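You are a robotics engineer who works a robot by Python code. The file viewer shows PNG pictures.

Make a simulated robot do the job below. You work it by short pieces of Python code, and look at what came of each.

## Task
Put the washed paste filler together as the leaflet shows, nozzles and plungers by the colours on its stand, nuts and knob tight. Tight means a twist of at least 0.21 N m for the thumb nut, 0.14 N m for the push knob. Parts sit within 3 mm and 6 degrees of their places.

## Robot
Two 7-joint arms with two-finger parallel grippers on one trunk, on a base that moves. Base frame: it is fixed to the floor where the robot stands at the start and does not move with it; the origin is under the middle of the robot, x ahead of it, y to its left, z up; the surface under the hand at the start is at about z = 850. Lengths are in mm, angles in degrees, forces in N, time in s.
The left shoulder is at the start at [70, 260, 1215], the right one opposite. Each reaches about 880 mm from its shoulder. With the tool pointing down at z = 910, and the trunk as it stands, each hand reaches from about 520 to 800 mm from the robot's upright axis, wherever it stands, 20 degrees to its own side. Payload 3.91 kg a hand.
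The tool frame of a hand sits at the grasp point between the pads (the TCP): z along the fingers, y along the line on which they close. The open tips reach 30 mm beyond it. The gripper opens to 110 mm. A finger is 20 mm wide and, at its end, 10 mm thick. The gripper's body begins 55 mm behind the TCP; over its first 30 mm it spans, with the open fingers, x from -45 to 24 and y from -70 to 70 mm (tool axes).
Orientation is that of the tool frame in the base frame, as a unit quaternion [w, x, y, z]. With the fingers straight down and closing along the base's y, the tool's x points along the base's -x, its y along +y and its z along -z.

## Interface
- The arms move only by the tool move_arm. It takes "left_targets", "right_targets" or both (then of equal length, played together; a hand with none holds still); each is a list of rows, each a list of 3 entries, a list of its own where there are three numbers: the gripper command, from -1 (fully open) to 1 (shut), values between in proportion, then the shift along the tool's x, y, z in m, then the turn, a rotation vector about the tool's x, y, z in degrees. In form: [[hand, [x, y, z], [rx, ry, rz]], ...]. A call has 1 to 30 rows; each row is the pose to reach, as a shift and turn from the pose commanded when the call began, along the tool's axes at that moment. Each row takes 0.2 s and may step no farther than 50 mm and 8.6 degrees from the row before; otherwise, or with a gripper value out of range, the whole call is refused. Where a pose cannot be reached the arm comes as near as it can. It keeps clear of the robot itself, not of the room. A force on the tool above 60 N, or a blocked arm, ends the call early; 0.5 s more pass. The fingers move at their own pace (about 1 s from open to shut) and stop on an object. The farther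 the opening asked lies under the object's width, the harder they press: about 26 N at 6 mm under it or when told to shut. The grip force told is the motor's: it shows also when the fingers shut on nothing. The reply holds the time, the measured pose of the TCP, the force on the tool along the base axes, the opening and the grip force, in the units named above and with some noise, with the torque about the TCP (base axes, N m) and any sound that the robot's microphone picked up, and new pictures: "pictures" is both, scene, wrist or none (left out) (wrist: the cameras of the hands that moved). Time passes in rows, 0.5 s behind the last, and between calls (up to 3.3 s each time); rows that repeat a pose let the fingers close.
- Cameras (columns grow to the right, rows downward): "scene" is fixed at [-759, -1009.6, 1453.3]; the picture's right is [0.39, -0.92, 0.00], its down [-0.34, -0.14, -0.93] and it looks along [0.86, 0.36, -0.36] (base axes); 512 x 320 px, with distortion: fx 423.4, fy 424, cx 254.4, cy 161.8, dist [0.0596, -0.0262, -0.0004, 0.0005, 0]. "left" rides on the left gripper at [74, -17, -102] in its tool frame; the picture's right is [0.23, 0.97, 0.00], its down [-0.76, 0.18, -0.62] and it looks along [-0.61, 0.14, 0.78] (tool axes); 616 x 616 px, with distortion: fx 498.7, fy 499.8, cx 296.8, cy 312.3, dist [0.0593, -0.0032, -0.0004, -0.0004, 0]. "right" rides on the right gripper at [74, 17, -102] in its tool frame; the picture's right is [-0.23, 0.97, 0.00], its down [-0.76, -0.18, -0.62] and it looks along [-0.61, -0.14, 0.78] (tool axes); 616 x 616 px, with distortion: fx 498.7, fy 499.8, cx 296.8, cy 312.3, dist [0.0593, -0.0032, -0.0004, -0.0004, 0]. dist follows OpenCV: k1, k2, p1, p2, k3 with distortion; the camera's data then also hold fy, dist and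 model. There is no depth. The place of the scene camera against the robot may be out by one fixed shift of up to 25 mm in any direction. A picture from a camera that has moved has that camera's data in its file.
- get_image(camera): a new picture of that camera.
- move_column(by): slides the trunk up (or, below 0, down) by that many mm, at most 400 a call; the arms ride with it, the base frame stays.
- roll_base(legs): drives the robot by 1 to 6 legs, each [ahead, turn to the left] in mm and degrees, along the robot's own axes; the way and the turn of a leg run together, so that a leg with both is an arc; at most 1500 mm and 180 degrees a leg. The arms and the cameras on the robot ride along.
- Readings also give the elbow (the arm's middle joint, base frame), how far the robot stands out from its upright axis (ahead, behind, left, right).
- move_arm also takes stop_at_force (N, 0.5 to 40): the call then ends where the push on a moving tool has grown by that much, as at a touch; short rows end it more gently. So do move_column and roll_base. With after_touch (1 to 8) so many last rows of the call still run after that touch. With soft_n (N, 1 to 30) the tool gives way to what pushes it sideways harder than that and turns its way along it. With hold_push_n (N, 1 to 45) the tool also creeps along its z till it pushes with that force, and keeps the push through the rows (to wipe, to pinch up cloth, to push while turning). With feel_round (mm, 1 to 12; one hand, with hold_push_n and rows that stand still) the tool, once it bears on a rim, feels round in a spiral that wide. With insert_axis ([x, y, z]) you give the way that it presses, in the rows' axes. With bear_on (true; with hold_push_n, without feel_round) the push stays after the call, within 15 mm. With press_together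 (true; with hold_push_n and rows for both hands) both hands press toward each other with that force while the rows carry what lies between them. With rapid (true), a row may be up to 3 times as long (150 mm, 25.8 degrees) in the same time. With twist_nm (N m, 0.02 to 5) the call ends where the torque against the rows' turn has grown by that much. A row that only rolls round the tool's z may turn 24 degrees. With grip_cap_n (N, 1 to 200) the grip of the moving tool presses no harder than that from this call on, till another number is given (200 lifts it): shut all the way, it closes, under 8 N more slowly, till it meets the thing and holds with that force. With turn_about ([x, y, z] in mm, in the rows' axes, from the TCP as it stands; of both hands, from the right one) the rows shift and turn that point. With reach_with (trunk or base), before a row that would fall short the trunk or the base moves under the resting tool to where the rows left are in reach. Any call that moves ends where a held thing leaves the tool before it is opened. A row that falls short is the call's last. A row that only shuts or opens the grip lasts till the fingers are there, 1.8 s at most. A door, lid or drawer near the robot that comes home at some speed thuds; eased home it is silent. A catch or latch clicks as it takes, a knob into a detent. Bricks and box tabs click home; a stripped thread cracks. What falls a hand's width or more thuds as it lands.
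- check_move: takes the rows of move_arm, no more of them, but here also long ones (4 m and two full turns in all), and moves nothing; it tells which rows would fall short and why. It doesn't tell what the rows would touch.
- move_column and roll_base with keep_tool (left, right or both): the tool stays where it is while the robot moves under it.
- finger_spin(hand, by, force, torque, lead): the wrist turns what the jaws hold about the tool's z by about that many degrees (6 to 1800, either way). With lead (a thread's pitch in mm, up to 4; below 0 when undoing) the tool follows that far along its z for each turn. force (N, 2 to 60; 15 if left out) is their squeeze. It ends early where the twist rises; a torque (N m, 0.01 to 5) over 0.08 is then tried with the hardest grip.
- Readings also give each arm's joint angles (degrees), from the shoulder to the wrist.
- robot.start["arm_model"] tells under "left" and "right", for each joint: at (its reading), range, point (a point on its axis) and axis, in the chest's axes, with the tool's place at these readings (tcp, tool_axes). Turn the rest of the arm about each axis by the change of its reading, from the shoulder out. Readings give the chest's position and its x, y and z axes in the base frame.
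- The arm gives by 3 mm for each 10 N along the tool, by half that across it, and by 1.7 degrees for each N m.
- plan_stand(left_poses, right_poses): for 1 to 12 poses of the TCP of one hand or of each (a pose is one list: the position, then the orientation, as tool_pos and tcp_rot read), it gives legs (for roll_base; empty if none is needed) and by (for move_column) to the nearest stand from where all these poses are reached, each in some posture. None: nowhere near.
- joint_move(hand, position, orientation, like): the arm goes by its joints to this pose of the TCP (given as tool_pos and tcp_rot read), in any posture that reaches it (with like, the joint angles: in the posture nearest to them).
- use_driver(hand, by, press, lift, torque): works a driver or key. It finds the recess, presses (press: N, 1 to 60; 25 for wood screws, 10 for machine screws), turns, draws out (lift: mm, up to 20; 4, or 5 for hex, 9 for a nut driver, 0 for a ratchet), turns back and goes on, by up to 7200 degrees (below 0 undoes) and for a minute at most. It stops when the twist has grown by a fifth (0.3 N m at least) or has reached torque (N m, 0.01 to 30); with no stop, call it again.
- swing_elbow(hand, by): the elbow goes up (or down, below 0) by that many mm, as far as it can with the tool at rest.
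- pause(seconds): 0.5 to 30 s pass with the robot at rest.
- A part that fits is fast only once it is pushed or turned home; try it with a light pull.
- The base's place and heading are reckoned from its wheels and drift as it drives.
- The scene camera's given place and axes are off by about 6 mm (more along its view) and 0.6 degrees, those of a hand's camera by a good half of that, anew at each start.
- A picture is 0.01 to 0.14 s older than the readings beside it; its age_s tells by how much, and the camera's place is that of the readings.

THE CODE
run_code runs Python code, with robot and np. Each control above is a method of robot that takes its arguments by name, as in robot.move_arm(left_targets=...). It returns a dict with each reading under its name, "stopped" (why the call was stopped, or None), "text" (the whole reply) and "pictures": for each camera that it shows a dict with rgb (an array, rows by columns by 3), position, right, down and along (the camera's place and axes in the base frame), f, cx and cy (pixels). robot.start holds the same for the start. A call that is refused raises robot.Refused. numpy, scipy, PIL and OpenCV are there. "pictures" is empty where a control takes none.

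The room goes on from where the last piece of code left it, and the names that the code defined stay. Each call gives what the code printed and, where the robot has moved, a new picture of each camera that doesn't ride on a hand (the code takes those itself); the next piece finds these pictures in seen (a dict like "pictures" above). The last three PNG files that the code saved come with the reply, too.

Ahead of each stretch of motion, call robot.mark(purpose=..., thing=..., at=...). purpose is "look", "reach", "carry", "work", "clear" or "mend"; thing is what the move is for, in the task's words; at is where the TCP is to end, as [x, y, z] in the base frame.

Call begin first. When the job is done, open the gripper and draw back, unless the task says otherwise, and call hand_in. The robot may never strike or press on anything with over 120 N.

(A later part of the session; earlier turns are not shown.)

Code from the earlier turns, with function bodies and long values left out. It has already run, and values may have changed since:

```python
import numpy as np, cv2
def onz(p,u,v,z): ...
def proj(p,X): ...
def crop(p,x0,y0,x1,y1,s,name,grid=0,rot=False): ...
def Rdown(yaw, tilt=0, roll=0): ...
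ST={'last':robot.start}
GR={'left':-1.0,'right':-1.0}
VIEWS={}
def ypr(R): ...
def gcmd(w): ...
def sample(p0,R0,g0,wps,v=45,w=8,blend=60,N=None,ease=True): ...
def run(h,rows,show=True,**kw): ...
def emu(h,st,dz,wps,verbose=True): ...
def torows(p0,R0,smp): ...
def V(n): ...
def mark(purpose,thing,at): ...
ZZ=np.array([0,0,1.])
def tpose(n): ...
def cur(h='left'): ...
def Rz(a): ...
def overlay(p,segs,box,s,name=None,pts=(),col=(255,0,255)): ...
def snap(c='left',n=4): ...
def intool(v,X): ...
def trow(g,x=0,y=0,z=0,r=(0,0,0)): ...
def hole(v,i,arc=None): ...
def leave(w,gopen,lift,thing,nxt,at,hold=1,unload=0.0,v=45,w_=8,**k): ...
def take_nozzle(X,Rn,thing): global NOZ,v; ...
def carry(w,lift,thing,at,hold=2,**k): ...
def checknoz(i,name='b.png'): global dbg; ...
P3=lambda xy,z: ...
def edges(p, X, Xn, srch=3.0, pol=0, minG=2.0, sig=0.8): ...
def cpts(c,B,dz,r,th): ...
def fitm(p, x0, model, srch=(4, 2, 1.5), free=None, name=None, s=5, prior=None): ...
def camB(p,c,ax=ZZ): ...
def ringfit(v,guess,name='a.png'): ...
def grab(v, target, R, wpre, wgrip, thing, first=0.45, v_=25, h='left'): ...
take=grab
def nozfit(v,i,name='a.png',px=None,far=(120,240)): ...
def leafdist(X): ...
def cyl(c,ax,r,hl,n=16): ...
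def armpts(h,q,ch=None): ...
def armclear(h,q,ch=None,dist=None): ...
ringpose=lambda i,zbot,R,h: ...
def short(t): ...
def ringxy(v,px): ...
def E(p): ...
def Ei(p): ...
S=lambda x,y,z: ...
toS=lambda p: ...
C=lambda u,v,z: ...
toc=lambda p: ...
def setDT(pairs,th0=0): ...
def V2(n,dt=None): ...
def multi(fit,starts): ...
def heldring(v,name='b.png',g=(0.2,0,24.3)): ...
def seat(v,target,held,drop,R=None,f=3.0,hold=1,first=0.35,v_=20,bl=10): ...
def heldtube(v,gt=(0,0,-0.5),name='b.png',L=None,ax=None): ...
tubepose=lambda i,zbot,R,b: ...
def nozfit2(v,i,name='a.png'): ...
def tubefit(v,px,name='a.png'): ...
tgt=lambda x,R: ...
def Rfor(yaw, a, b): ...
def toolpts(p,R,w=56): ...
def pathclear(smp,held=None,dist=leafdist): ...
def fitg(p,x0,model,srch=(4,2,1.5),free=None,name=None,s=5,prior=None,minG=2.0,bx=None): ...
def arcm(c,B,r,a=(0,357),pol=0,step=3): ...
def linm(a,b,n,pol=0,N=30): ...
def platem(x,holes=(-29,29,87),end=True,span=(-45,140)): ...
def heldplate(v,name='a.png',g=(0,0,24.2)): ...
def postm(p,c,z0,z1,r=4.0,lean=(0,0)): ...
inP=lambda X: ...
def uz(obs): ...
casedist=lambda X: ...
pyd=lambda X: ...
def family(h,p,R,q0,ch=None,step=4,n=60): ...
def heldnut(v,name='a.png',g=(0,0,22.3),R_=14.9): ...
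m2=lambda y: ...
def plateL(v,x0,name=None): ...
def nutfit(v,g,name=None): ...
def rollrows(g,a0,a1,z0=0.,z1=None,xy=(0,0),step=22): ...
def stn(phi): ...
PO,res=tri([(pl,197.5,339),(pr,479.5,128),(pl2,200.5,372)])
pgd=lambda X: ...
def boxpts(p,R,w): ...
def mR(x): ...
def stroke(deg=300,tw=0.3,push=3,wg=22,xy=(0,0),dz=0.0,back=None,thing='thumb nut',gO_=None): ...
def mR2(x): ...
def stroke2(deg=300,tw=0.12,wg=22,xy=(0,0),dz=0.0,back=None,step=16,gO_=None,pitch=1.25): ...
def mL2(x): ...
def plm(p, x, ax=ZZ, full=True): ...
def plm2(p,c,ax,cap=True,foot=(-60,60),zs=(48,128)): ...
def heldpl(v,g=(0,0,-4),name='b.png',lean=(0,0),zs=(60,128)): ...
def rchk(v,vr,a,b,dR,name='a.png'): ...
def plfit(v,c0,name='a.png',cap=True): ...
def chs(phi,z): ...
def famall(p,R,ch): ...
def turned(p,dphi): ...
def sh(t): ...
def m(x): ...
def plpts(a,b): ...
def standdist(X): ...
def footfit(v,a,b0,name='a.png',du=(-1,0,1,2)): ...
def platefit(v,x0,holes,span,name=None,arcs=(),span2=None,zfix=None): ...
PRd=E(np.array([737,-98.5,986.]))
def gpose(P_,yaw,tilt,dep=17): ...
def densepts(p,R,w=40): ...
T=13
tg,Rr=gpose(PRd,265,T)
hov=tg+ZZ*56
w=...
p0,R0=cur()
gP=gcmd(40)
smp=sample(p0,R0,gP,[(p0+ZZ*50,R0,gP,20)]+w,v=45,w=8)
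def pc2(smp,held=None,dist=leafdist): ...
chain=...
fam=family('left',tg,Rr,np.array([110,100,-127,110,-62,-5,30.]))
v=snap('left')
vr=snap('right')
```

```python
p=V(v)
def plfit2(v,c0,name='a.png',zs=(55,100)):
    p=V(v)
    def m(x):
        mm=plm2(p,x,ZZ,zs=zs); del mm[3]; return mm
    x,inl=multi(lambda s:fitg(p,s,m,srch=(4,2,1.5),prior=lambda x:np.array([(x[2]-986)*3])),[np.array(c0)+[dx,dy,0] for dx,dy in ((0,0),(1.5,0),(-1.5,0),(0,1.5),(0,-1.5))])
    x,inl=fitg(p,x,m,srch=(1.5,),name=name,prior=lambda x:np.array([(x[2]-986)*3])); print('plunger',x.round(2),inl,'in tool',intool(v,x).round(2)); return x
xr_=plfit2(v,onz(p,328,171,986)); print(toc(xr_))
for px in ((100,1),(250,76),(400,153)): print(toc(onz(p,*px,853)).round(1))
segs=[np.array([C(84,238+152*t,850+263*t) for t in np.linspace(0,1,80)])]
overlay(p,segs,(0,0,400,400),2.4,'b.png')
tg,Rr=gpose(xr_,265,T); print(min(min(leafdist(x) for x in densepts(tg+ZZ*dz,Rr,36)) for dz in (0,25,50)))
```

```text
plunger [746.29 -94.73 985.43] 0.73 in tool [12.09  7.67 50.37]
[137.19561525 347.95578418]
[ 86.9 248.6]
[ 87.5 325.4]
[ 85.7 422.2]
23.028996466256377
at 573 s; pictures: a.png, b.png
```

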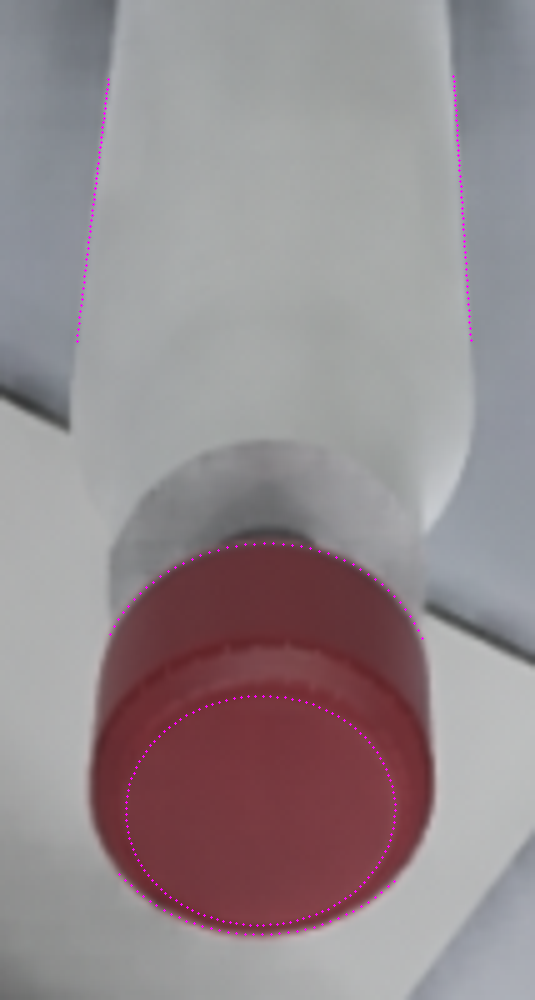

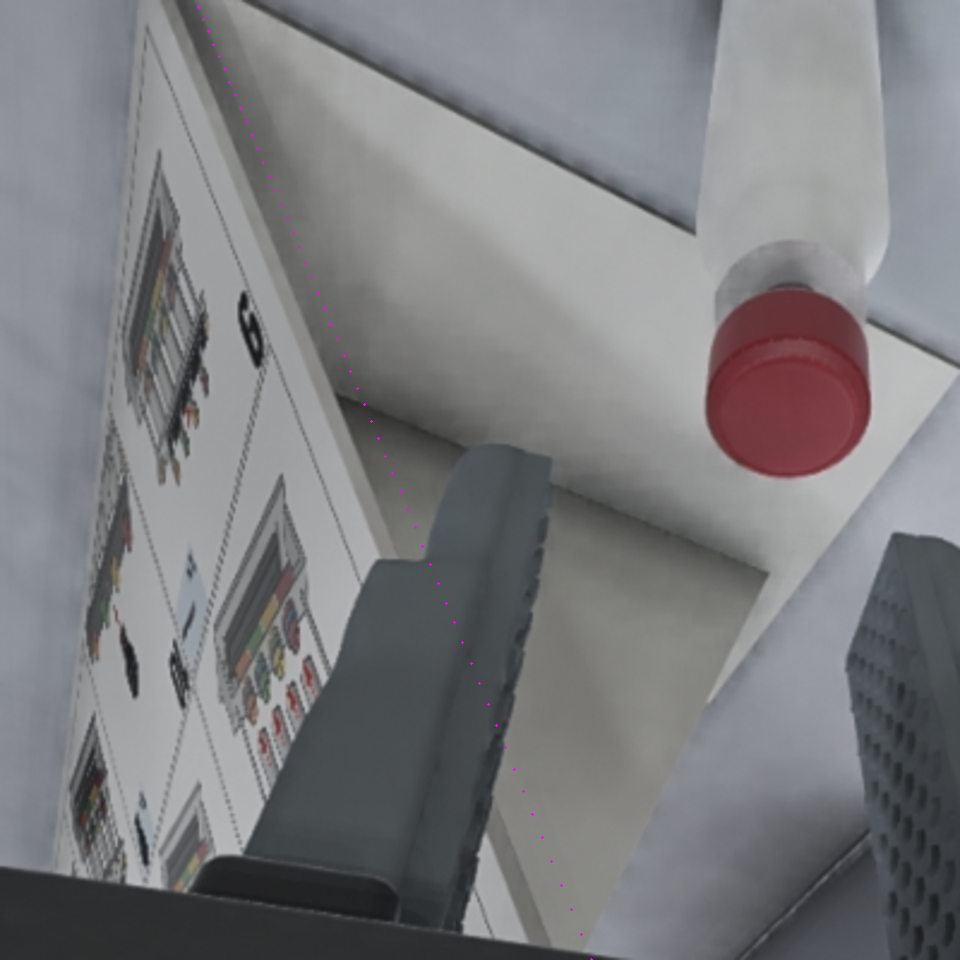

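```python
r=take(v,tg,Rr,36,14,'red plunger',first=0.35)
v=snap('left'); print(v)
crop(V(v),150,0,500,380,2.5,'a.png',grid=20)
a,b=heldpl(v,g=(-3.8,0,-2.6),lean=(23,0))
```

```text
shift [  7.8   3.1 -55.2]
t=574.3 stop=None left p=[748.6 -91.8 983.2] ytr=[-94.85, 13.24, 0.11] F=[0.8, -0.6, -0.4] T=[-0.02, -0.02, -0.02] w=23.1 g=24.6 q=[88.0, 96.9, -136.3, 80.3, -32.7, 16.9, 45.2] chest z=1432.3
L137
cap [-3.37 -0.68 -4.04] foot [ 23.99   0.32 128.16] world lean [   0.95   -3.74 -134.94] 0.72
at 574 s; pictures: scene, a.png, b.png
```

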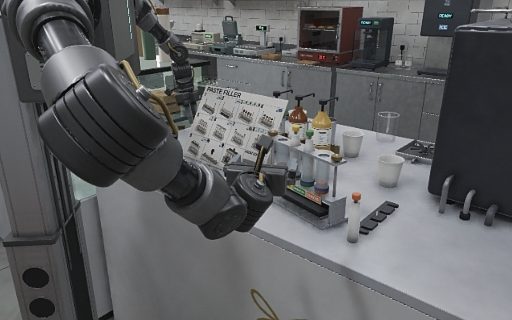

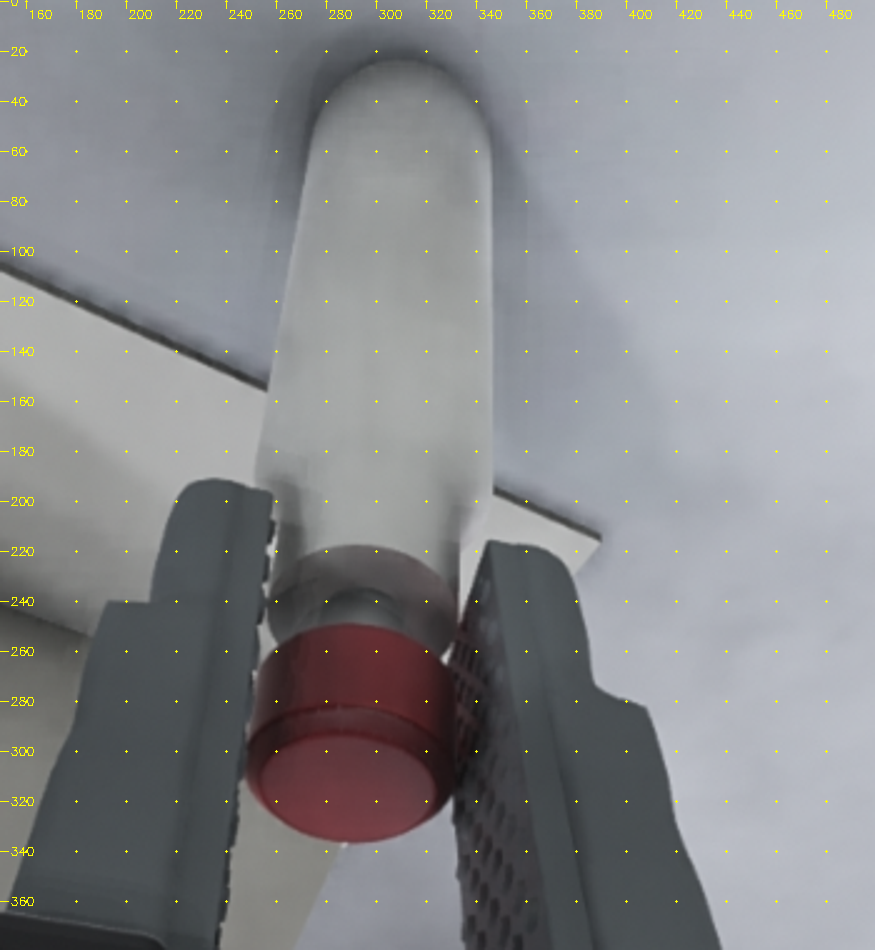

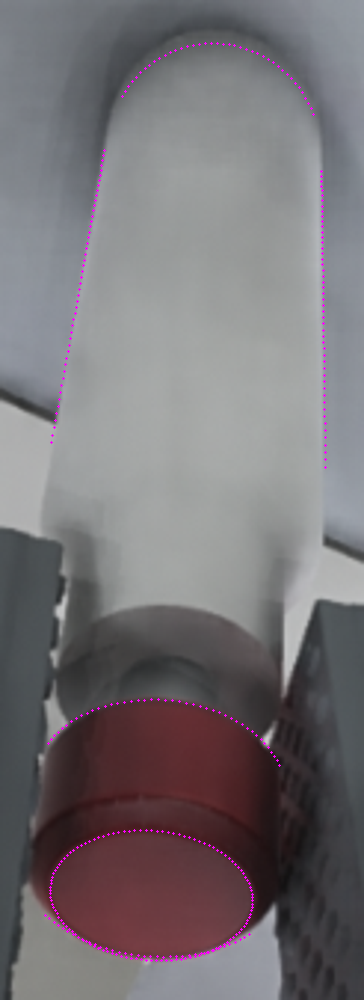

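```python
b=footfit(v,a,b,du=(0,1,2,3)); print(b)
Ri=Rfor(268,a,b); print(ypr(Ri))
end=S(-87,0,1050)-Ri@b
p0,R0=cur(); hp=plpts(a,b)
w=[(p0+ZZ*35,R0,None,20),(C(150,232,1062),Rr,None,50),(C(-60,238,1065),Ri),(C(-180,238,1072),Ri),(S(-205,-50,1205),Ri,None,40),(S(-115,-20,1205),Ri,None,20),(end,Ri)]
smp=sample(p0,R0,GR['left'],w,v=42,w=8.3)
d1,d2=pc2(smp,hp),pc2(smp,hp,standdist); print(len(smp),d1,d2[-9:])
t=sh(robot.check_move(left_targets=torows(p0,R0,smp[:30]))['text']); print(t)
if t=='ok' and d2[:-2].min()>=13 and d1.min()>=18:
    mark('carry','red plunger',P3(end[:2],1091))
    r=run('left',torows(p0,R0,smp+[smp[-1]]*2))
    v=snap('left',6); vr=snap('right'); print(v,vr)
    crop(V(v),100,0,520,360,2.3,'b.png',grid=20)
    crop(V(vr),220,20,560,240,3,'c.png',grid=20)
    b=footfit(v,a,b); print(b)
```

```text
[([24.05, 0.33], 0.89), ([24.23, 0.3], 0.82), ([24.3, 0.29], 0.81), ([27.51, 0.3], 0.47)]
[ 24.03735494   0.33212756 128.14914079]
[-91.91  11.71  -0.44]
21 [ 25.  38.  41.  42.  34.  31.  31.  30.  30.  31.  33.  41.  58.  80.
 103. 126. 140. 143. 150. 148. 148.] [148. 124.  95.  68.  45.  21.  17.  11.  10.]
ok
t=579.0 stop=None left p=[ 436.9 -605.4 1176. ] ytr=[-92.2, 11.52, -0.45] F=[0.4, 0.7, -1.3] T=[0.0, -0.01, 0.01] w=23.1 g=24.6 q=[102.6, 31.7, -109.3, 108.5, -66.3, -1.7, 135.5] chest z=1432.3
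L138 R138
[([23.56, 0.33], 0.75), ([24.07, 0.26], 0.72), ([25.37, 0.08], 0.72), ([25.38, 0.08], 0.72)]
[ 23.59088504   0.32739766 128.2409515 ]
at 579 s; pictures: scene, b.png, c.png, a.png
```

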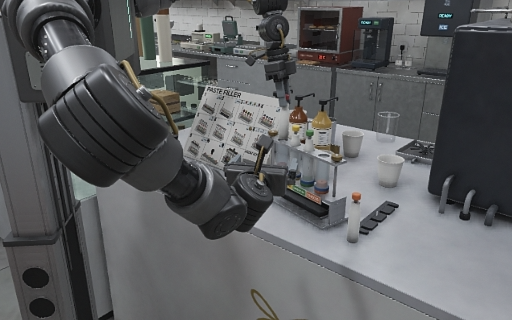

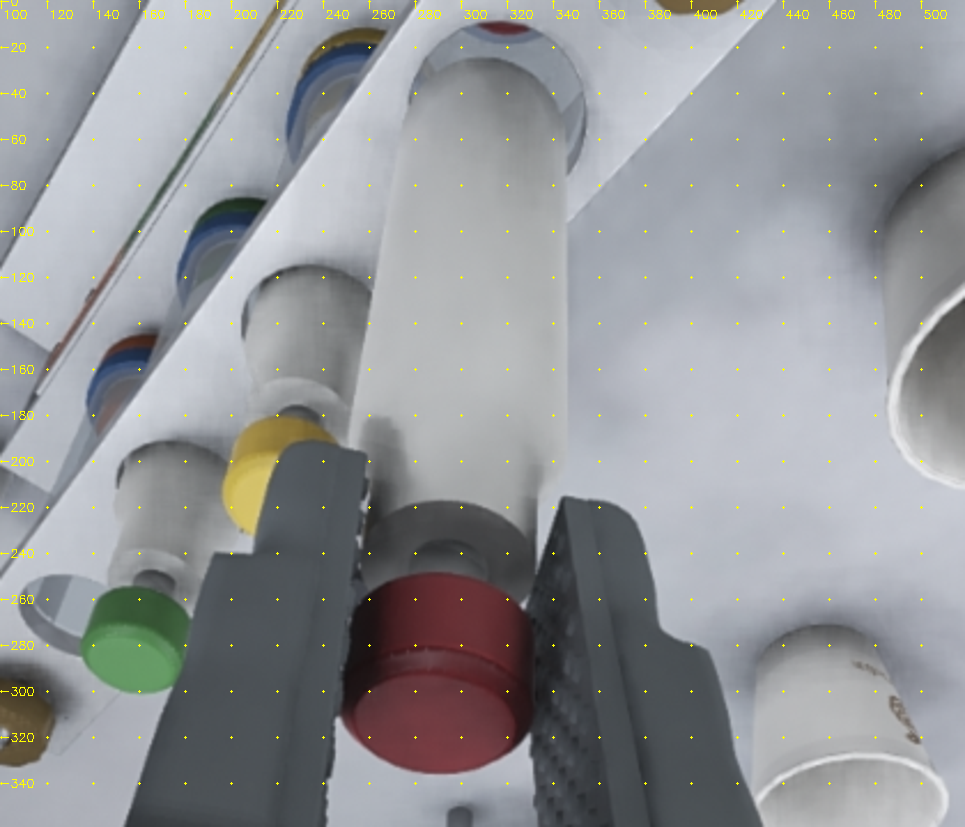

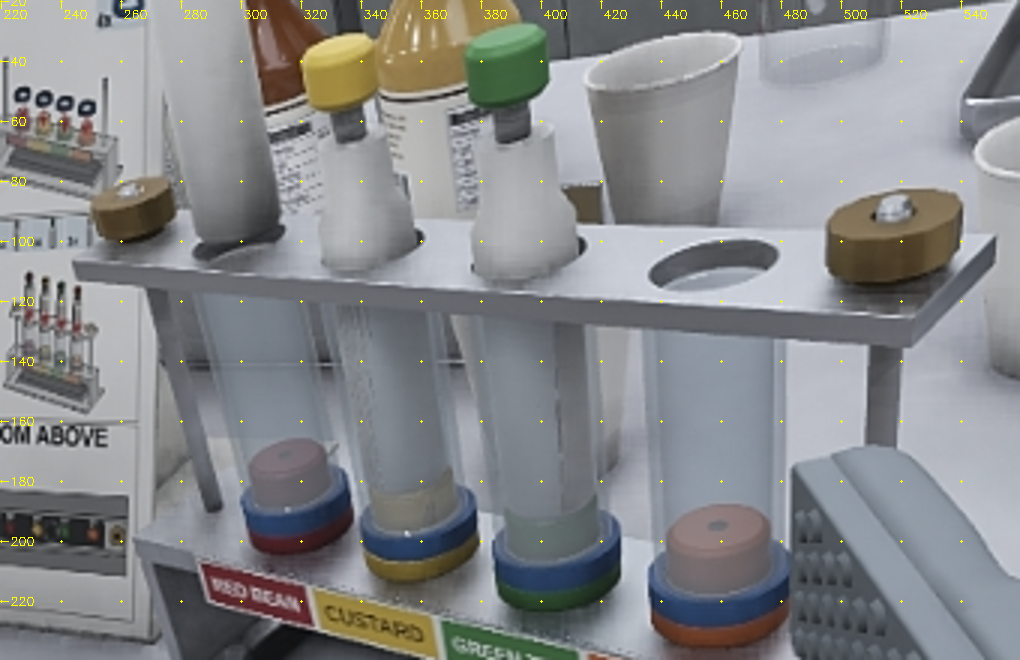

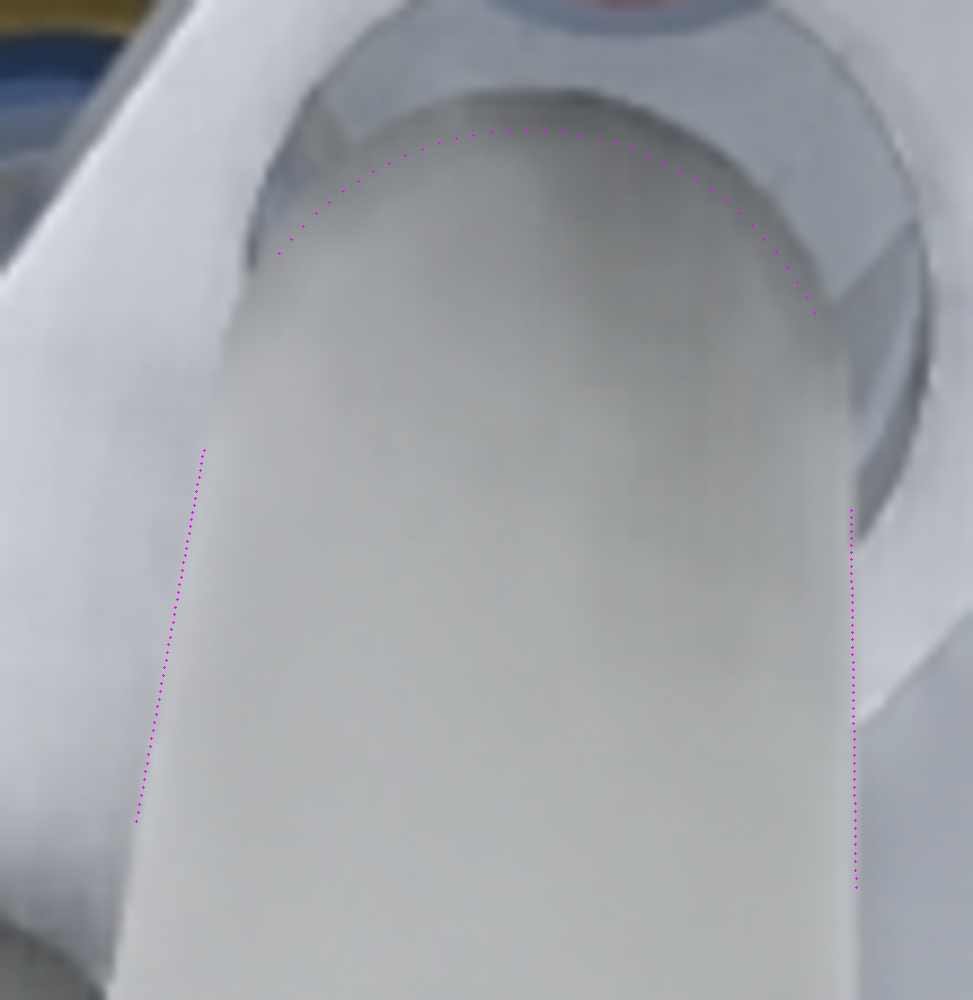

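```python
b=footfit(v,a,np.array([25.5,0.1,127.9]),du=(0,0.3)); print(b)
xq=platefit(v,np.r_[S(0,0,1039.2),-119.3],(),(-100,100),'b.png',arcs=[(-87,(-60,100)),(-29,(-60,40)),(29,(-60,40))],span2=(-135,-85))
h1=xq[:3]-Rz(xq[3])[:,0]*87; print('hole in tool',intool(v,h1).round(2), 'foot',(tpose(v)[0]+tpose(v)[1]@b).round(2),'hole',h1.round(2))
xr=platefit(vr,np.r_[S(0,0,1040),-119.3],(87,),(-140,115),None,arcs=[(-87,(-90,90))],span2=(60,110))
rchk(v,vr,a,b,(xr[:3]-Rz(xr[3])[:,0]*87)-h1,'c.png')
```

```text
[([25.33, 0.07], 0.72), ([25.33, 0.07], 0.72)]
[2.53238783e+01 9.22824125e-02 1.27877494e+02]
plate [ 395.63 -681.11 1037.93 -119.37] 0.79
hole in tool [ 27.94   2.33 135.1 ] foot [ 436.08 -606.33 1045.54] hole [ 438.3  -605.29 1037.93]
plate [ 391.91 -684.43 1042.34 -119.95] 0.87
side: lateral (dir [-0.93  0.32  0.19]) [ 0.73 -2.43  2.12] 0.69
at 579 s; pictures: a.png, b.png, c.png
```

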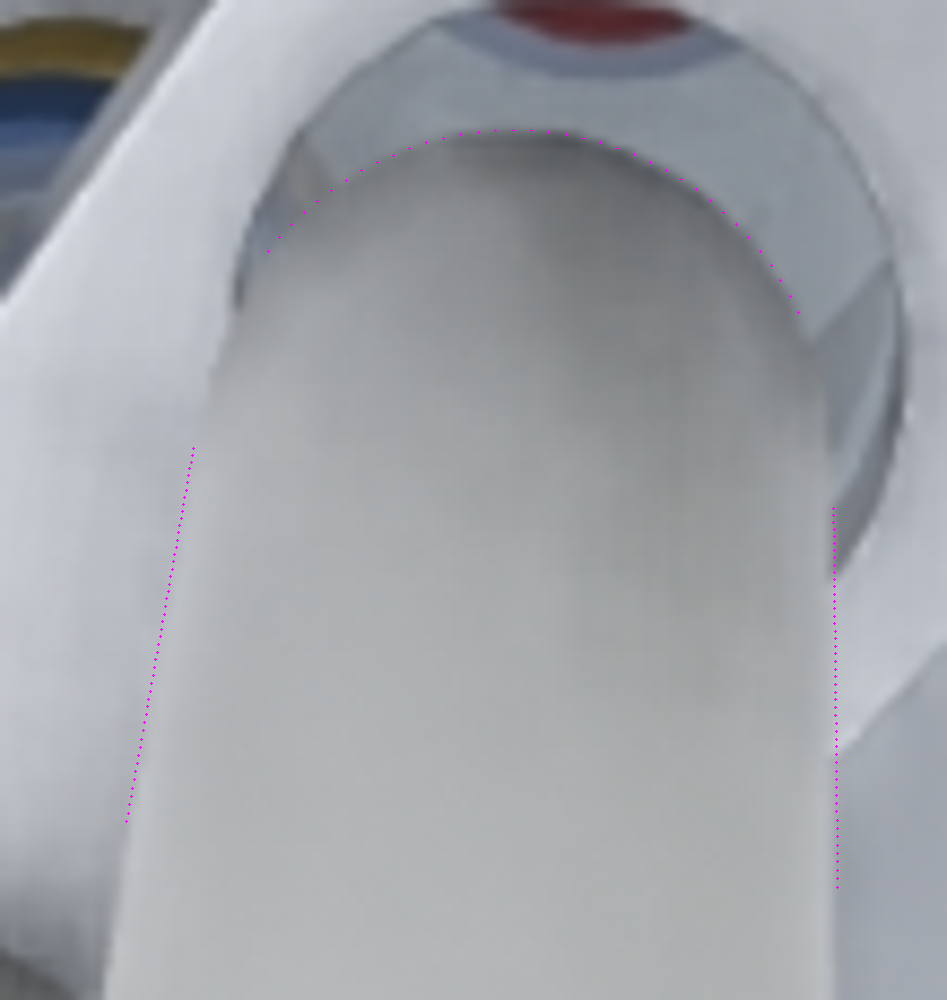

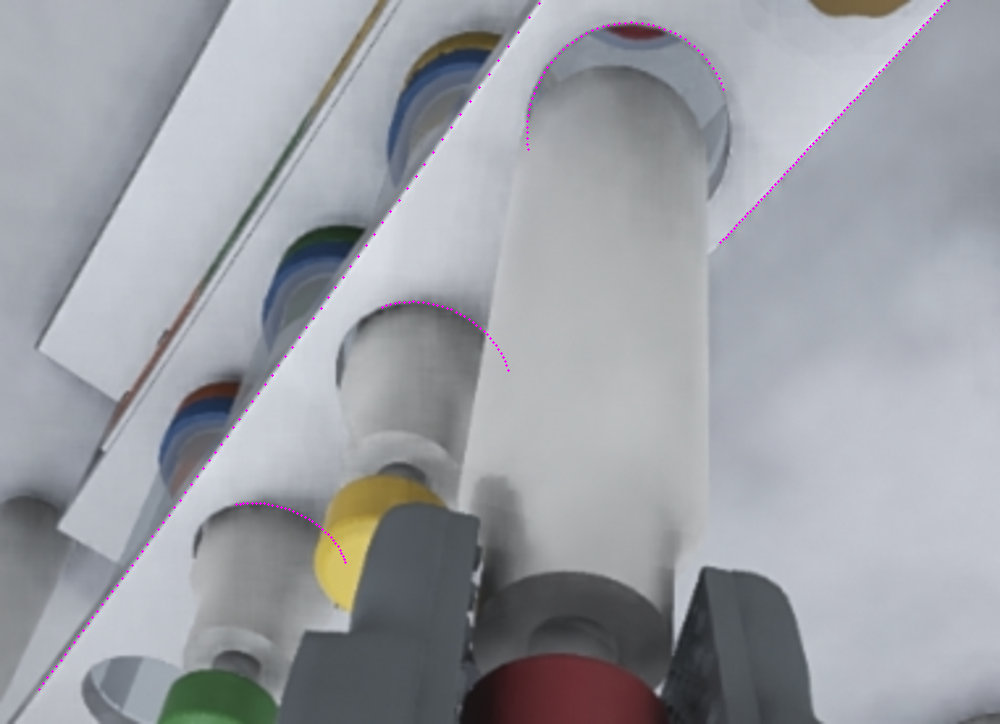

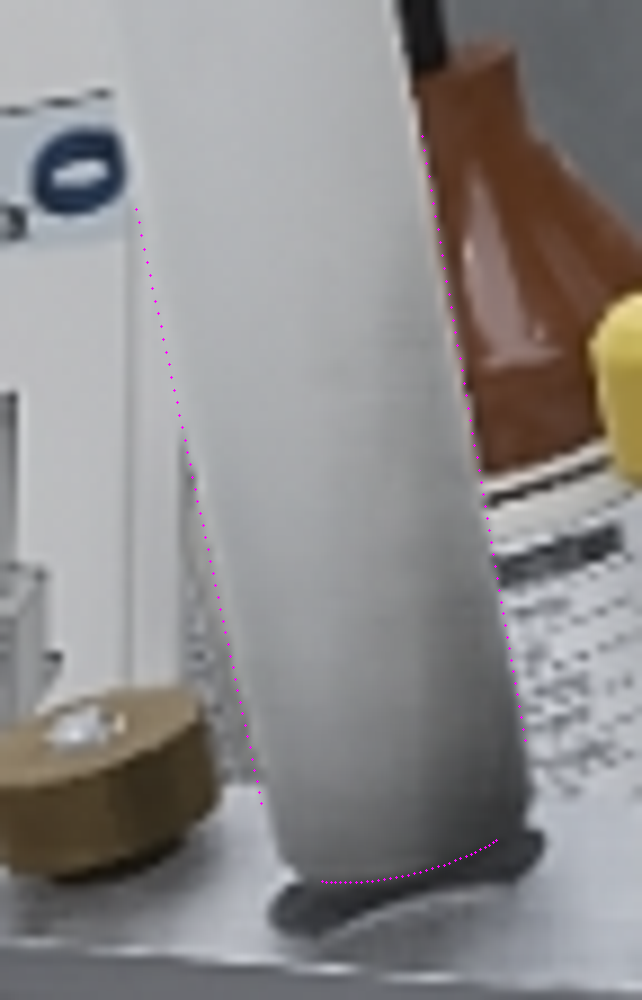

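```python
b=np.array([24.9,0.2,128.5]); a=np.array([-4.6,-0.6,-3.2]); Rp=Rfor(268,a,b); print(ypr(Rp))
r=seat(v,h1,b,84,R=Rp,f=6.0,first=0.012)
v=snap('left',6); vr=snap('right'); print(v,vr)
crop(V(v),100,0,520,360,2.3,'a.png',grid=20)
crop(V(vr),220,0,560,240,3,'c.png',grid=20)
```

```text
[-91.92  12.63  -0.35]
shift [ 2.   4.1 -7.1]
t=583.4 stop=stopped in row 9 (left hand): the force on the tool changed by as much as was asked; the commanded pose now lies on the row's line, as far along as the tool got left p=[ 436.9 -601.1 1094.2] ytr=[-91.67, 12.35, -0.26] F=[1.0, 0.3, -2.3] T=[0.04, -0.04, -0.02] w=23.1 g=24.9 q=[93.3, 31.7, -112.4, 105.9, -60.0, -11.1, 131.9] chest z=1431.4
   >> ["stopped in row 9 (left hand): the force on the tool changed by as much as was asked; the commanded pose now lies on the row's line, as far along as the tool got"]
L139 R139
at 583 s; pictures: scene, a.png, c.png
```

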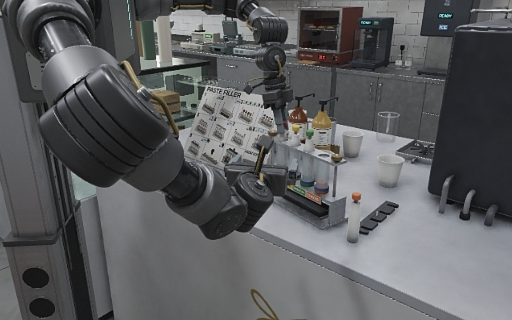

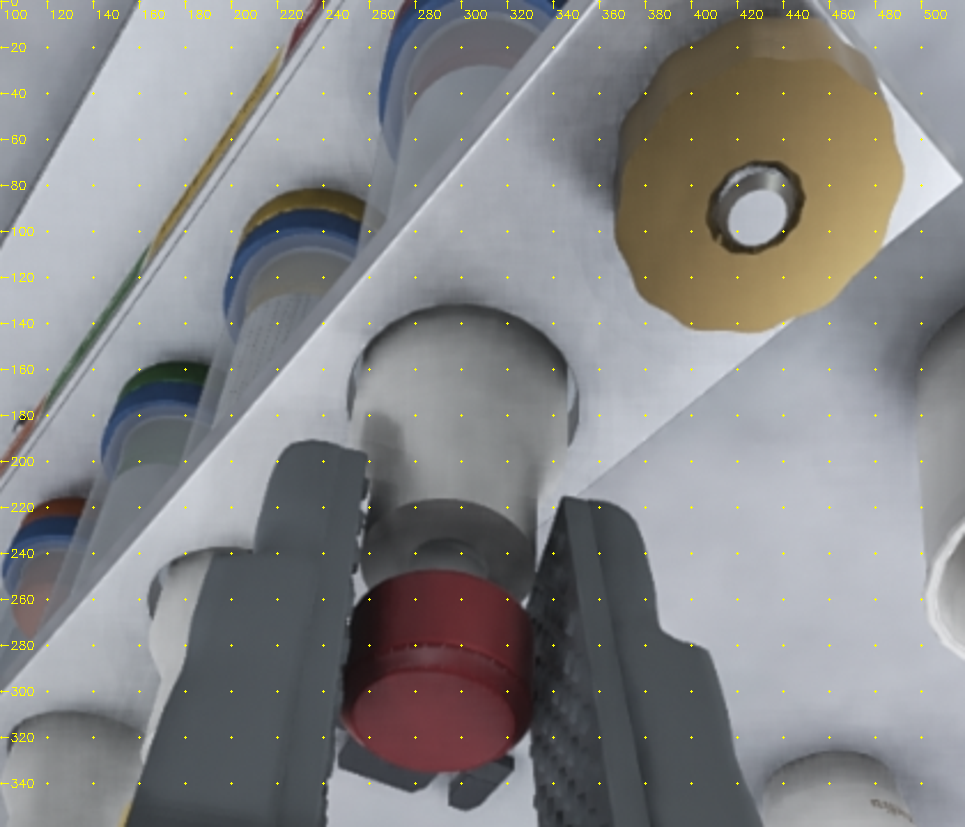

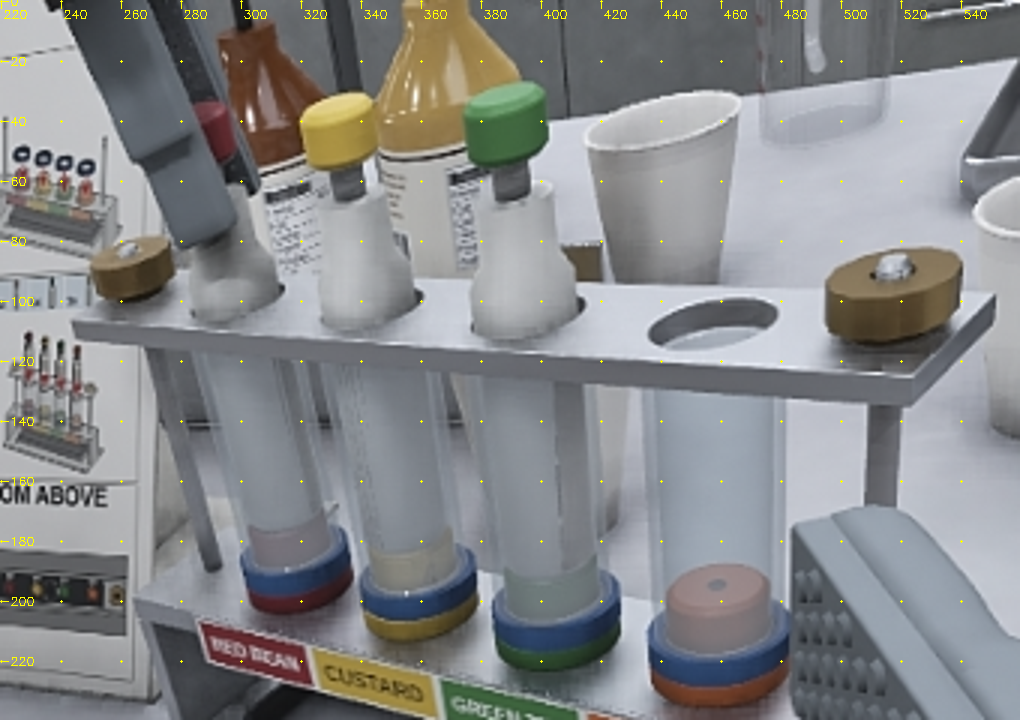

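```python
print(toc(np.array([7,-229,0.])), ST['last']['stands out'])
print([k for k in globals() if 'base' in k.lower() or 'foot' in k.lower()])
crop(V('L117'),0,0,260,330,3,'a.png',grid=20)
crop(V('L106'),0,0,616,616,1.5,'b.png'); crop(V('L107'),0,0,616,616,1.5,'c.png')
```

```text
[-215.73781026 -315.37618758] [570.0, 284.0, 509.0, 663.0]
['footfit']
at 583 s; pictures: a.png, b.png, c.png
```

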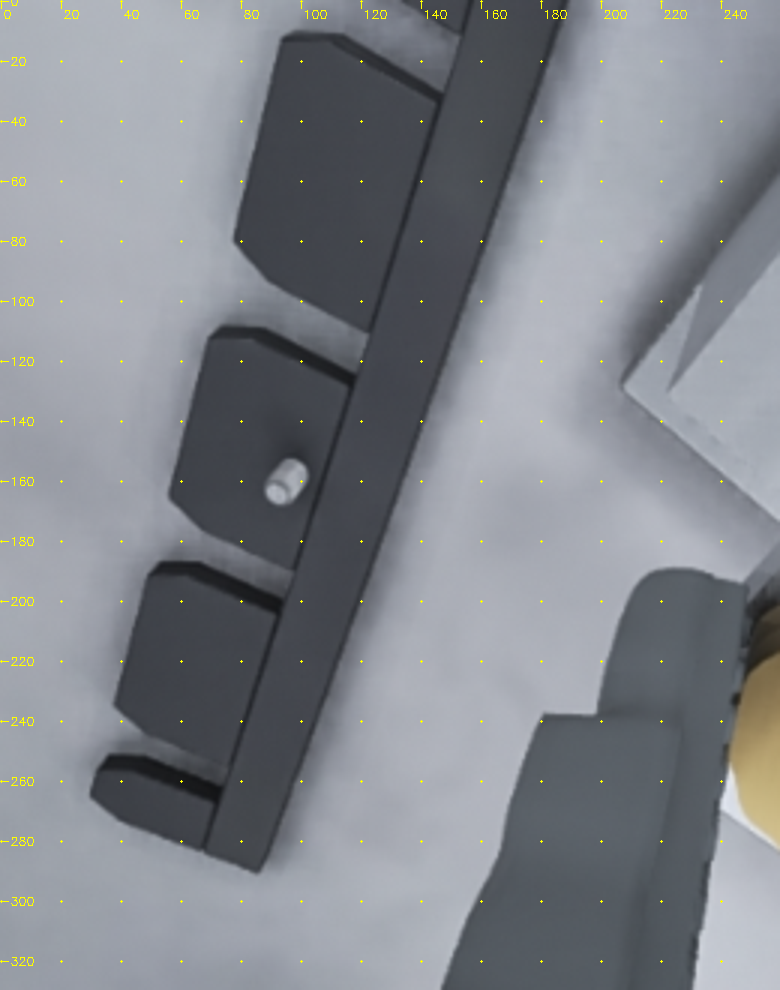

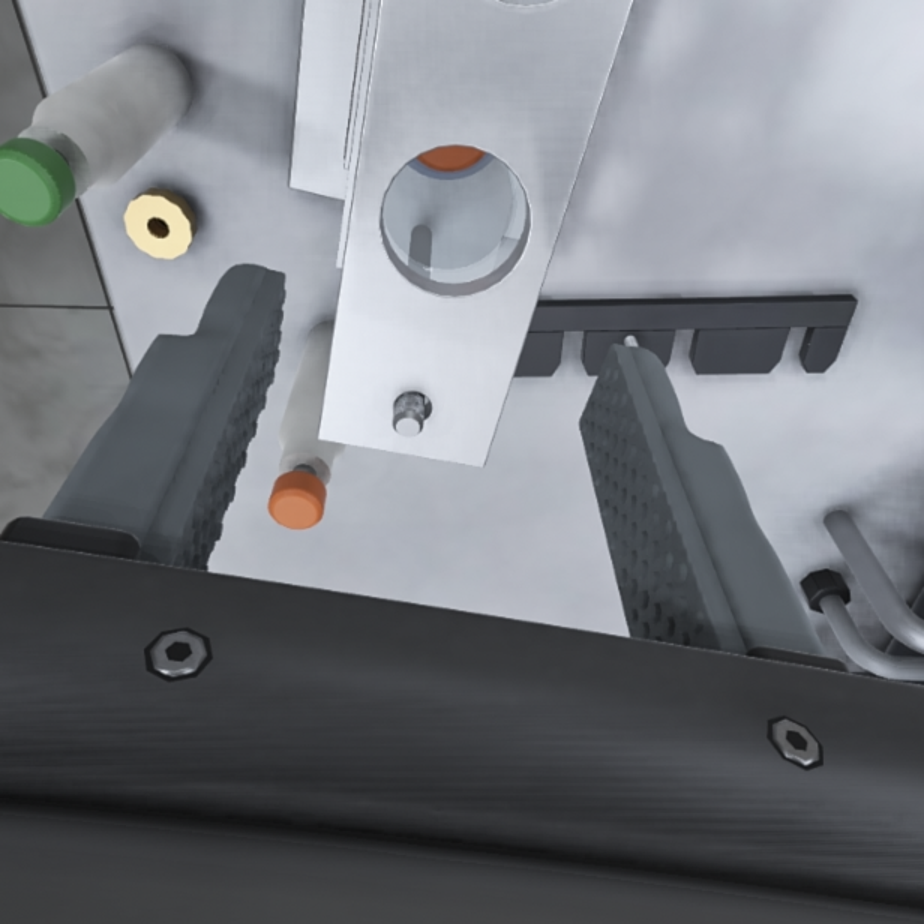

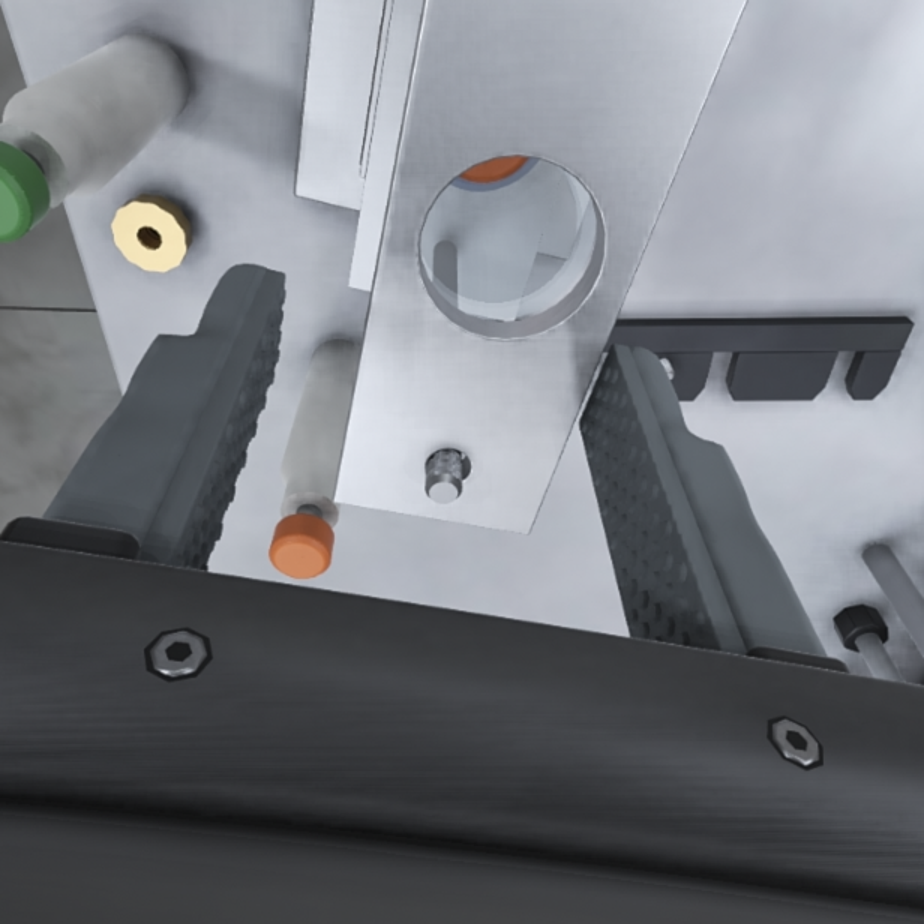

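```python
p=V('L117')
pts={'sp_end_out':(86,290),'sp_end_in':(68,282),'t5_tip1':(30,265),'t5_tip2':(33,256),'t5_ch':(41,273),'t4_tipA':(38,235),'t4_tipB':(49,192),'t4_chA':(49,245),'t3_tipA':(56,165),'t3_tipB':(69,113),'t3_chA':(68,177),'t3_chB':(86,113),'t3_rootA':(98,190),'t3_rootB':(116,129),'t2_rootA':(123,111),'t2_rootB':(146,34),'t2_tipA':(78,80),'t2_tipB':(93,13),'sp_out2':(188,0),'sp_in2':(156,0)}
Q={k:onz(p,*u,859) for k,u in pts.items()}
d=Q['sp_end_out']-Q['sp_out2']; hb=np.degrees(np.arctan2(d[1],d[0])); print('heading',hb)
Bb=Rz(hb); cc=0.5*(Q['t3_rootA']+Q['t3_rootB'])
for k in Q: print(k,(Bb.T@(Q[k]-cc))[:2].round(1))
print(cc, 'stud base',(Bb.T@(onz(p,97,157,859)-cc)).round(1))
for z in (867,871,875): print(z,(Bb.T@(onz(p,92,164,z)-cc)).round(1))
```

```text
heading -16.071726406282828
sp_end_out [108.2  14.2]
sp_end_in [107.2   0.7]
t5_tip1 [105.1 -26.6]
t5_tip2 [ 96.  -26.2]
t5_ch [108.5 -18.3]
t4_tipA [ 76.5 -26.6]
t4_tipB [ 39.6 -26.9]
t4_chA [ 81.1 -18.4]
t3_tipA [ 18.6 -26.9]
t3_tipB [-17.9 -27. ]
t3_chA [ 23.  -18.6]
t3_chB [-22.9 -18.4]
t3_rootA [22.5  0.4]
t3_rootB [-22.5  -0.4]
t2_rootA [-34.9   0.3]
t2_rootB [-80.5  -0.2]
t2_tipA [-38.9 -26.6]
t2_tipB [-75.9 -27.3]
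sp_out2 [-106.4   14.2]
sp_in2 [-98.1  -0.3]
[ 406.15018847 -903.38215486  859.        ] stud base [ 0.6 -5.9  0. ]
867 [ 2.2 -6.1  8. ]
871 [-0.  -5.5 12. ]
875 [-2.3 -4.8 16. ]
at 583 s; pictures: none, as the robot has not moved
```

```python
x0,y0=7.5,-229.0
BC=np.array([404.4,-909.3,859.]); BH=-16.1
KN=E(np.array([430,-192,893.]))
def turned(p,dphi):
    c=np.array([7,-229.,0]); return Rz(dphi)@(np.array(p,float)-c)+c
for phi in (66,70,74,78,82):
    pa=turned(P3(cur()[0][:2],1145),44-phi); ya=250+44-phi
    for dz in (0,-40,-80,-120):
        R=Rdown(180)
        org=[(pa,Rdown(ya)),(P3(PO[:2],1035),R),(P3(PO[:2],982),R),(P3(PO[:2],1100),R),(S(180,-20,1200),R),(S(87,0,1200),R),(S(87,0,1091),R),(S(87,0,1145),R)]
        R=Rdown(164); R2_=Rdown(240.6)
        bar=[(S(87,0,1145),R),(P3(BC[:2],1100),R),(P3(BC[:2],883),R),(P3(BC[:2],1150),R),(S(130,-20,1160),Rdown(200)),(S(0,-55,1150),R2_),(S(0,-50,1104),R2_),(S(0,0,1104),R2_),(S(0,0,1150),R2_)]
        print(phi,dz,'orange',sh(emu('left',stn(phi),dz,org)),' bar',sh(emu('left',stn(phi),dz,bar)))
```

```text
66 0 orange ok  bar 2, 3, 4|3|10.0/0.0
66 -40 orange ok  bar 2, 3, 4|3|8.0/0.0
66 -80 orange ok  bar 2, 3, 4|3|8.0/0.0
66 -120 orange ok  bar 2, 3, 4|3|12.0/0.0
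70 0 orange ok  bar 3, 4|3|152.0/0.0
70 -40 orange ok  bar 3, 4|3|119.0/0.0
70 -80 orange ok  bar 3, 4|3|76.0/0.0
70 -120 orange ok  bar 3, 4|3|33.0/0.0
74 0 orange ok  bar 3, 4|3|88.0/0.0
74 -40 orange ok  bar 3, 4|3|44.0/0.0
74 -80 orange ok  bar 3|3|11.0/0.0
74 -120 orange ok  bar ok
78 0 orange ok  bar 3|3|41.0/0.0
78 -40 orange ok  bar 3|3|5.0/0.0
78 -80 orange ok  bar ok
78 -120 orange ok  bar ok
82 0 orange ok  bar 3|3|6.0/0.0
82 -40 orange ok  bar ok
82 -80 orange ok  bar ok
82 -120 orange ok  bar ok
at 583 s; pictures: scene
```

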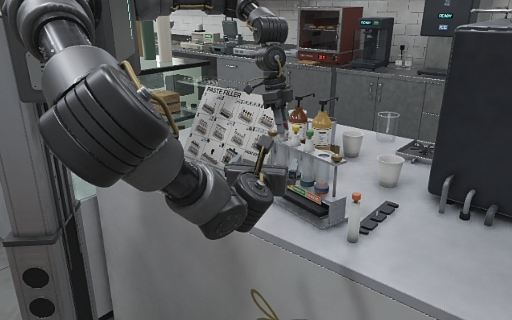

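```python
print(KN,toS(KN))
for phi in (78,82,86,90):
    for dz in (0,-40,-80):
        R=Rdown(164); R2_=Rdown(240.6)
        bar=[(S(87,0,1145),R),(P3(BC[:2],1100),R),(P3(BC[:2],883),R),(P3(BC[:2],1150),R),(S(130,-20,1160),Rdown(200)),(S(0,-55,1150),R2_),(S(0,-50,1104),R2_),(S(0,0,1104),R2_),(S(0,0,1150),R2_)]
        res=[sh(emu('left',stn(phi),dz,bar))]
        for yk in (270,330):
            Rk=Rdown(yk)
            kn=[(S(0,0,1150),R2_),(S(-110,-80,1120),R2_),(C(-230,120,1000),Rdown((yk+240)/2)),(P3(KN[:2],950),Rk),(P3(KN[:2],895),Rk),(P3(KN[:2],930),Rk),(C(-230,120,980),Rdown((yk+260)/2)),(S(-110,-80,1150),Rdown(260)),(S(0,0,1165),Rdown(260)),(S(0,0,1130),Rdown(260))]
            res.append(sh(emu('left',stn(phi),dz,kn)))
        print(phi,dz,res)
```

```text
[ 430.56157512 -192.64598736  893.        ] [-443.94523505 -211.05397031  893.        ]
78 0 ['3|3|41.0/0.0', '2, 3, 4, 5, 6, 7, 8|3, 4|13.0/0.0', '2, 3, 4, 5, 6, 7, 8, 9|3, 4|13.0/0.0']
78 -40 ['3|3|5.0/0.0', '2, 3, 4, 5, 6, 7, 8|4|34.0/0.0', '2, 3, 4, 5, 6, 7, 8|4|34.0/0.0']
78 -80 ['ok', '2, 3, 4, 5, 6, 7, 8|3, 4|41.0/0.0', '2, 3, 4, 5, 6, 7, 8|3, 4|41.0/0.0']
82 0 ['3|3|6.0/0.0', '2, 3, 4, 5, 6, 7, 8, 9|4|30.0/0.0', '2, 3, 4, 5, 6, 7, 8, 9, 10|4|30.0/0.0']
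82 -40 ['ok', '2, 3, 4, 5, 6, 7, 8, 9|4, 5|50.0/0.0', '2, 3, 4, 5, 6, 7, 8, 9|4, 5|50.0/0.0']
82 -80 ['ok', '2, 3, 4, 5, 6, 7, 8, 9|4, 5|58.0/0.0', '2, 3, 4, 5, 6, 7, 8, 9|4, 5|58.0/0.0']
86 0 ['ok', '2, 3, 4, 5, 6, 7, 8, 9|4, 5|46.0/0.0', '2, 3, 4, 5, 6, 7, 8, 9|4, 5|46.0/0.0']
86 -40 ['ok', '2, 3, 4, 5, 6, 7, 8, 9|3, 4, 5|62.0/0.0', '2, 3, 4, 5, 6, 7, 8, 9|3, 4, 5|62.0/0.0']
86 -80 ['ok', '2, 3, 4, 5, 6, 7, 8, 9|3, 5|115.0/0.0', '2, 3, 4, 5, 6, 7, 8, 9|3, 5|115.0/0.0']
90 0 ['ok', '2, 3, 4, 5, 6, 7, 8, 9|3, 5|117.0/0.0', '2, 3, 4, 5, 6, 7, 8, 9|3, 5|117.0/0.0']
90 -40 ['9|3, 5|28.0/0.0', '1, 2, 3, 4, 5, 6, 7, 8, 9, 10|3, 5|16.0/1.0', '1, 2, 3, 4, 5, 6, 7, 8, 9, 10|3, 5|16.0/1.0']
90 -80 ['8, 9|3, 5|26.0/0.0', '1, 2, 3, 4, 5, 6, 7, 8, 9, 10|3, 5|33.0/2.0', '1, 2, 3, 4, 5, 6, 7, 8, 9, 10|3, 5|33.0/2.0']
at 583 s; pictures: scene
```

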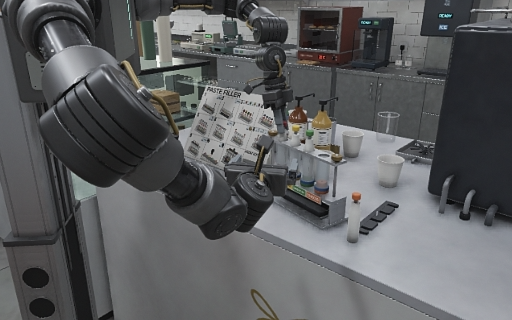

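```python
R2_=Rdown(240.6)
for phi in (44,52,60,68,78,82):
    for dz in (0,-40,-80):
        res=[]
        for yk in (270,):
            Rk=Rdown(yk)
            kn=[(S(0,0,1150),R2_),(S(-135,10,1135),R2_),(C(-230,260,1060),R2_),(C(-110,200,980),Rk),(P3(KN[:2],950),Rk),(P3(KN[:2],895),Rk),(P3(KN[:2],925),Rk),(C(-110,190,960),Rk),(C(-230,250,1050),Rk),(S(-150,0,1160),Rdown(260)),(S(0,0,1165),Rdown(260)),(S(0,0,1130),Rdown(260))]
            res.append(sh(emu('left',stn(phi),dz,kn)))
        print(phi,dz,res)
```

```text
44 0 ['ok']
44 -40 ['ok']
44 -80 ['5|3, 4|56.0/0.0']
52 0 ['ok']
52 -40 ['ok']
52 -80 ['5, 6|4|80.0/0.0']
60 0 ['ok']
60 -40 ['ok']
60 -80 ['5|4|88.0/0.0']
68 0 ['ok']
68 -40 ['6, 7, 10|2, 3|56.0/0.0']
68 -80 ['3, 4, 5, 6, 7, 8, 9, 10|3, 5|98.0/0.0']
78 0 ['5, 6, 7, 8|2, 3|73.0/0.0']
78 -40 ['2, 3, 4, 5, 6, 7, 8, 9, 10, 11|3, 5|18.0/0.0']
78 -80 ['2, 3, 4, 5, 6, 7, 8, 9, 10, 11|3, 5|38.0/0.0']
82 0 ['2, 3, 4, 5, 6|5|38.0/0.0']
82 -40 ['2, 3, 4, 5, 6, 7, 8, 9, 10, 11|3, 5|62.0/0.0']
82 -80 ['2, 3, 4, 5, 6, 7, 8, 9, 10, 11|3, 5|81.0/0.0']
at 583 s; pictures: scene
```

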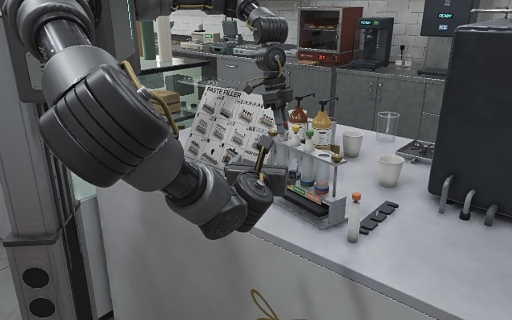

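```python
for phi in (83,85,87):
    pa=turned(P3(cur()[0][:2],1145),44-phi); ya=250+44-phi
    print(phi,toS(pa).round(),pa.round())
    for dz in (8,0,-15,-30):
        R=Rdown(180)
        org=[(pa,Rdown(ya)),(P3(PO[:2],1035),R),(P3(PO[:2],982),R),(P3(PO[:2],1100),R),(S(180,-20,1200),R),(S(87,0,1200),R),(S(87,0,1091),R),(S(87,0,1145),R)]
        R=Rdown(164)
        bar=[(P3(BC[:2],1100),R),(P3(BC[:2],881),R),(P3(BC[:2],1150),R),(S(130,-20,1160),Rdown(200)),(S(0,-55,1150),R2_),(S(0,-50,1104),R2_),(S(0,0,1104),R2_),(S(0,0,1150),R2_)]
        print('  ',dz,sh(emu('left',stn(phi),dz,org+bar)))
```

```text
83 [ 234. -198. 1145.] [ 107. -789. 1145.]
   8 10|3|12.0/0.0
   0 ok
   -15 ok
   -30 ok
85 [ 247. -213. 1145.] [  87. -792. 1145.]
   8 ok
   0 ok
   -15 ok
   -30 ok
87 [ 258. -229. 1145.] [  68. -794. 1145.]
   8 ok
   0 ok
   -15 ok
   -30 ok
at 583 s; pictures: scene
```

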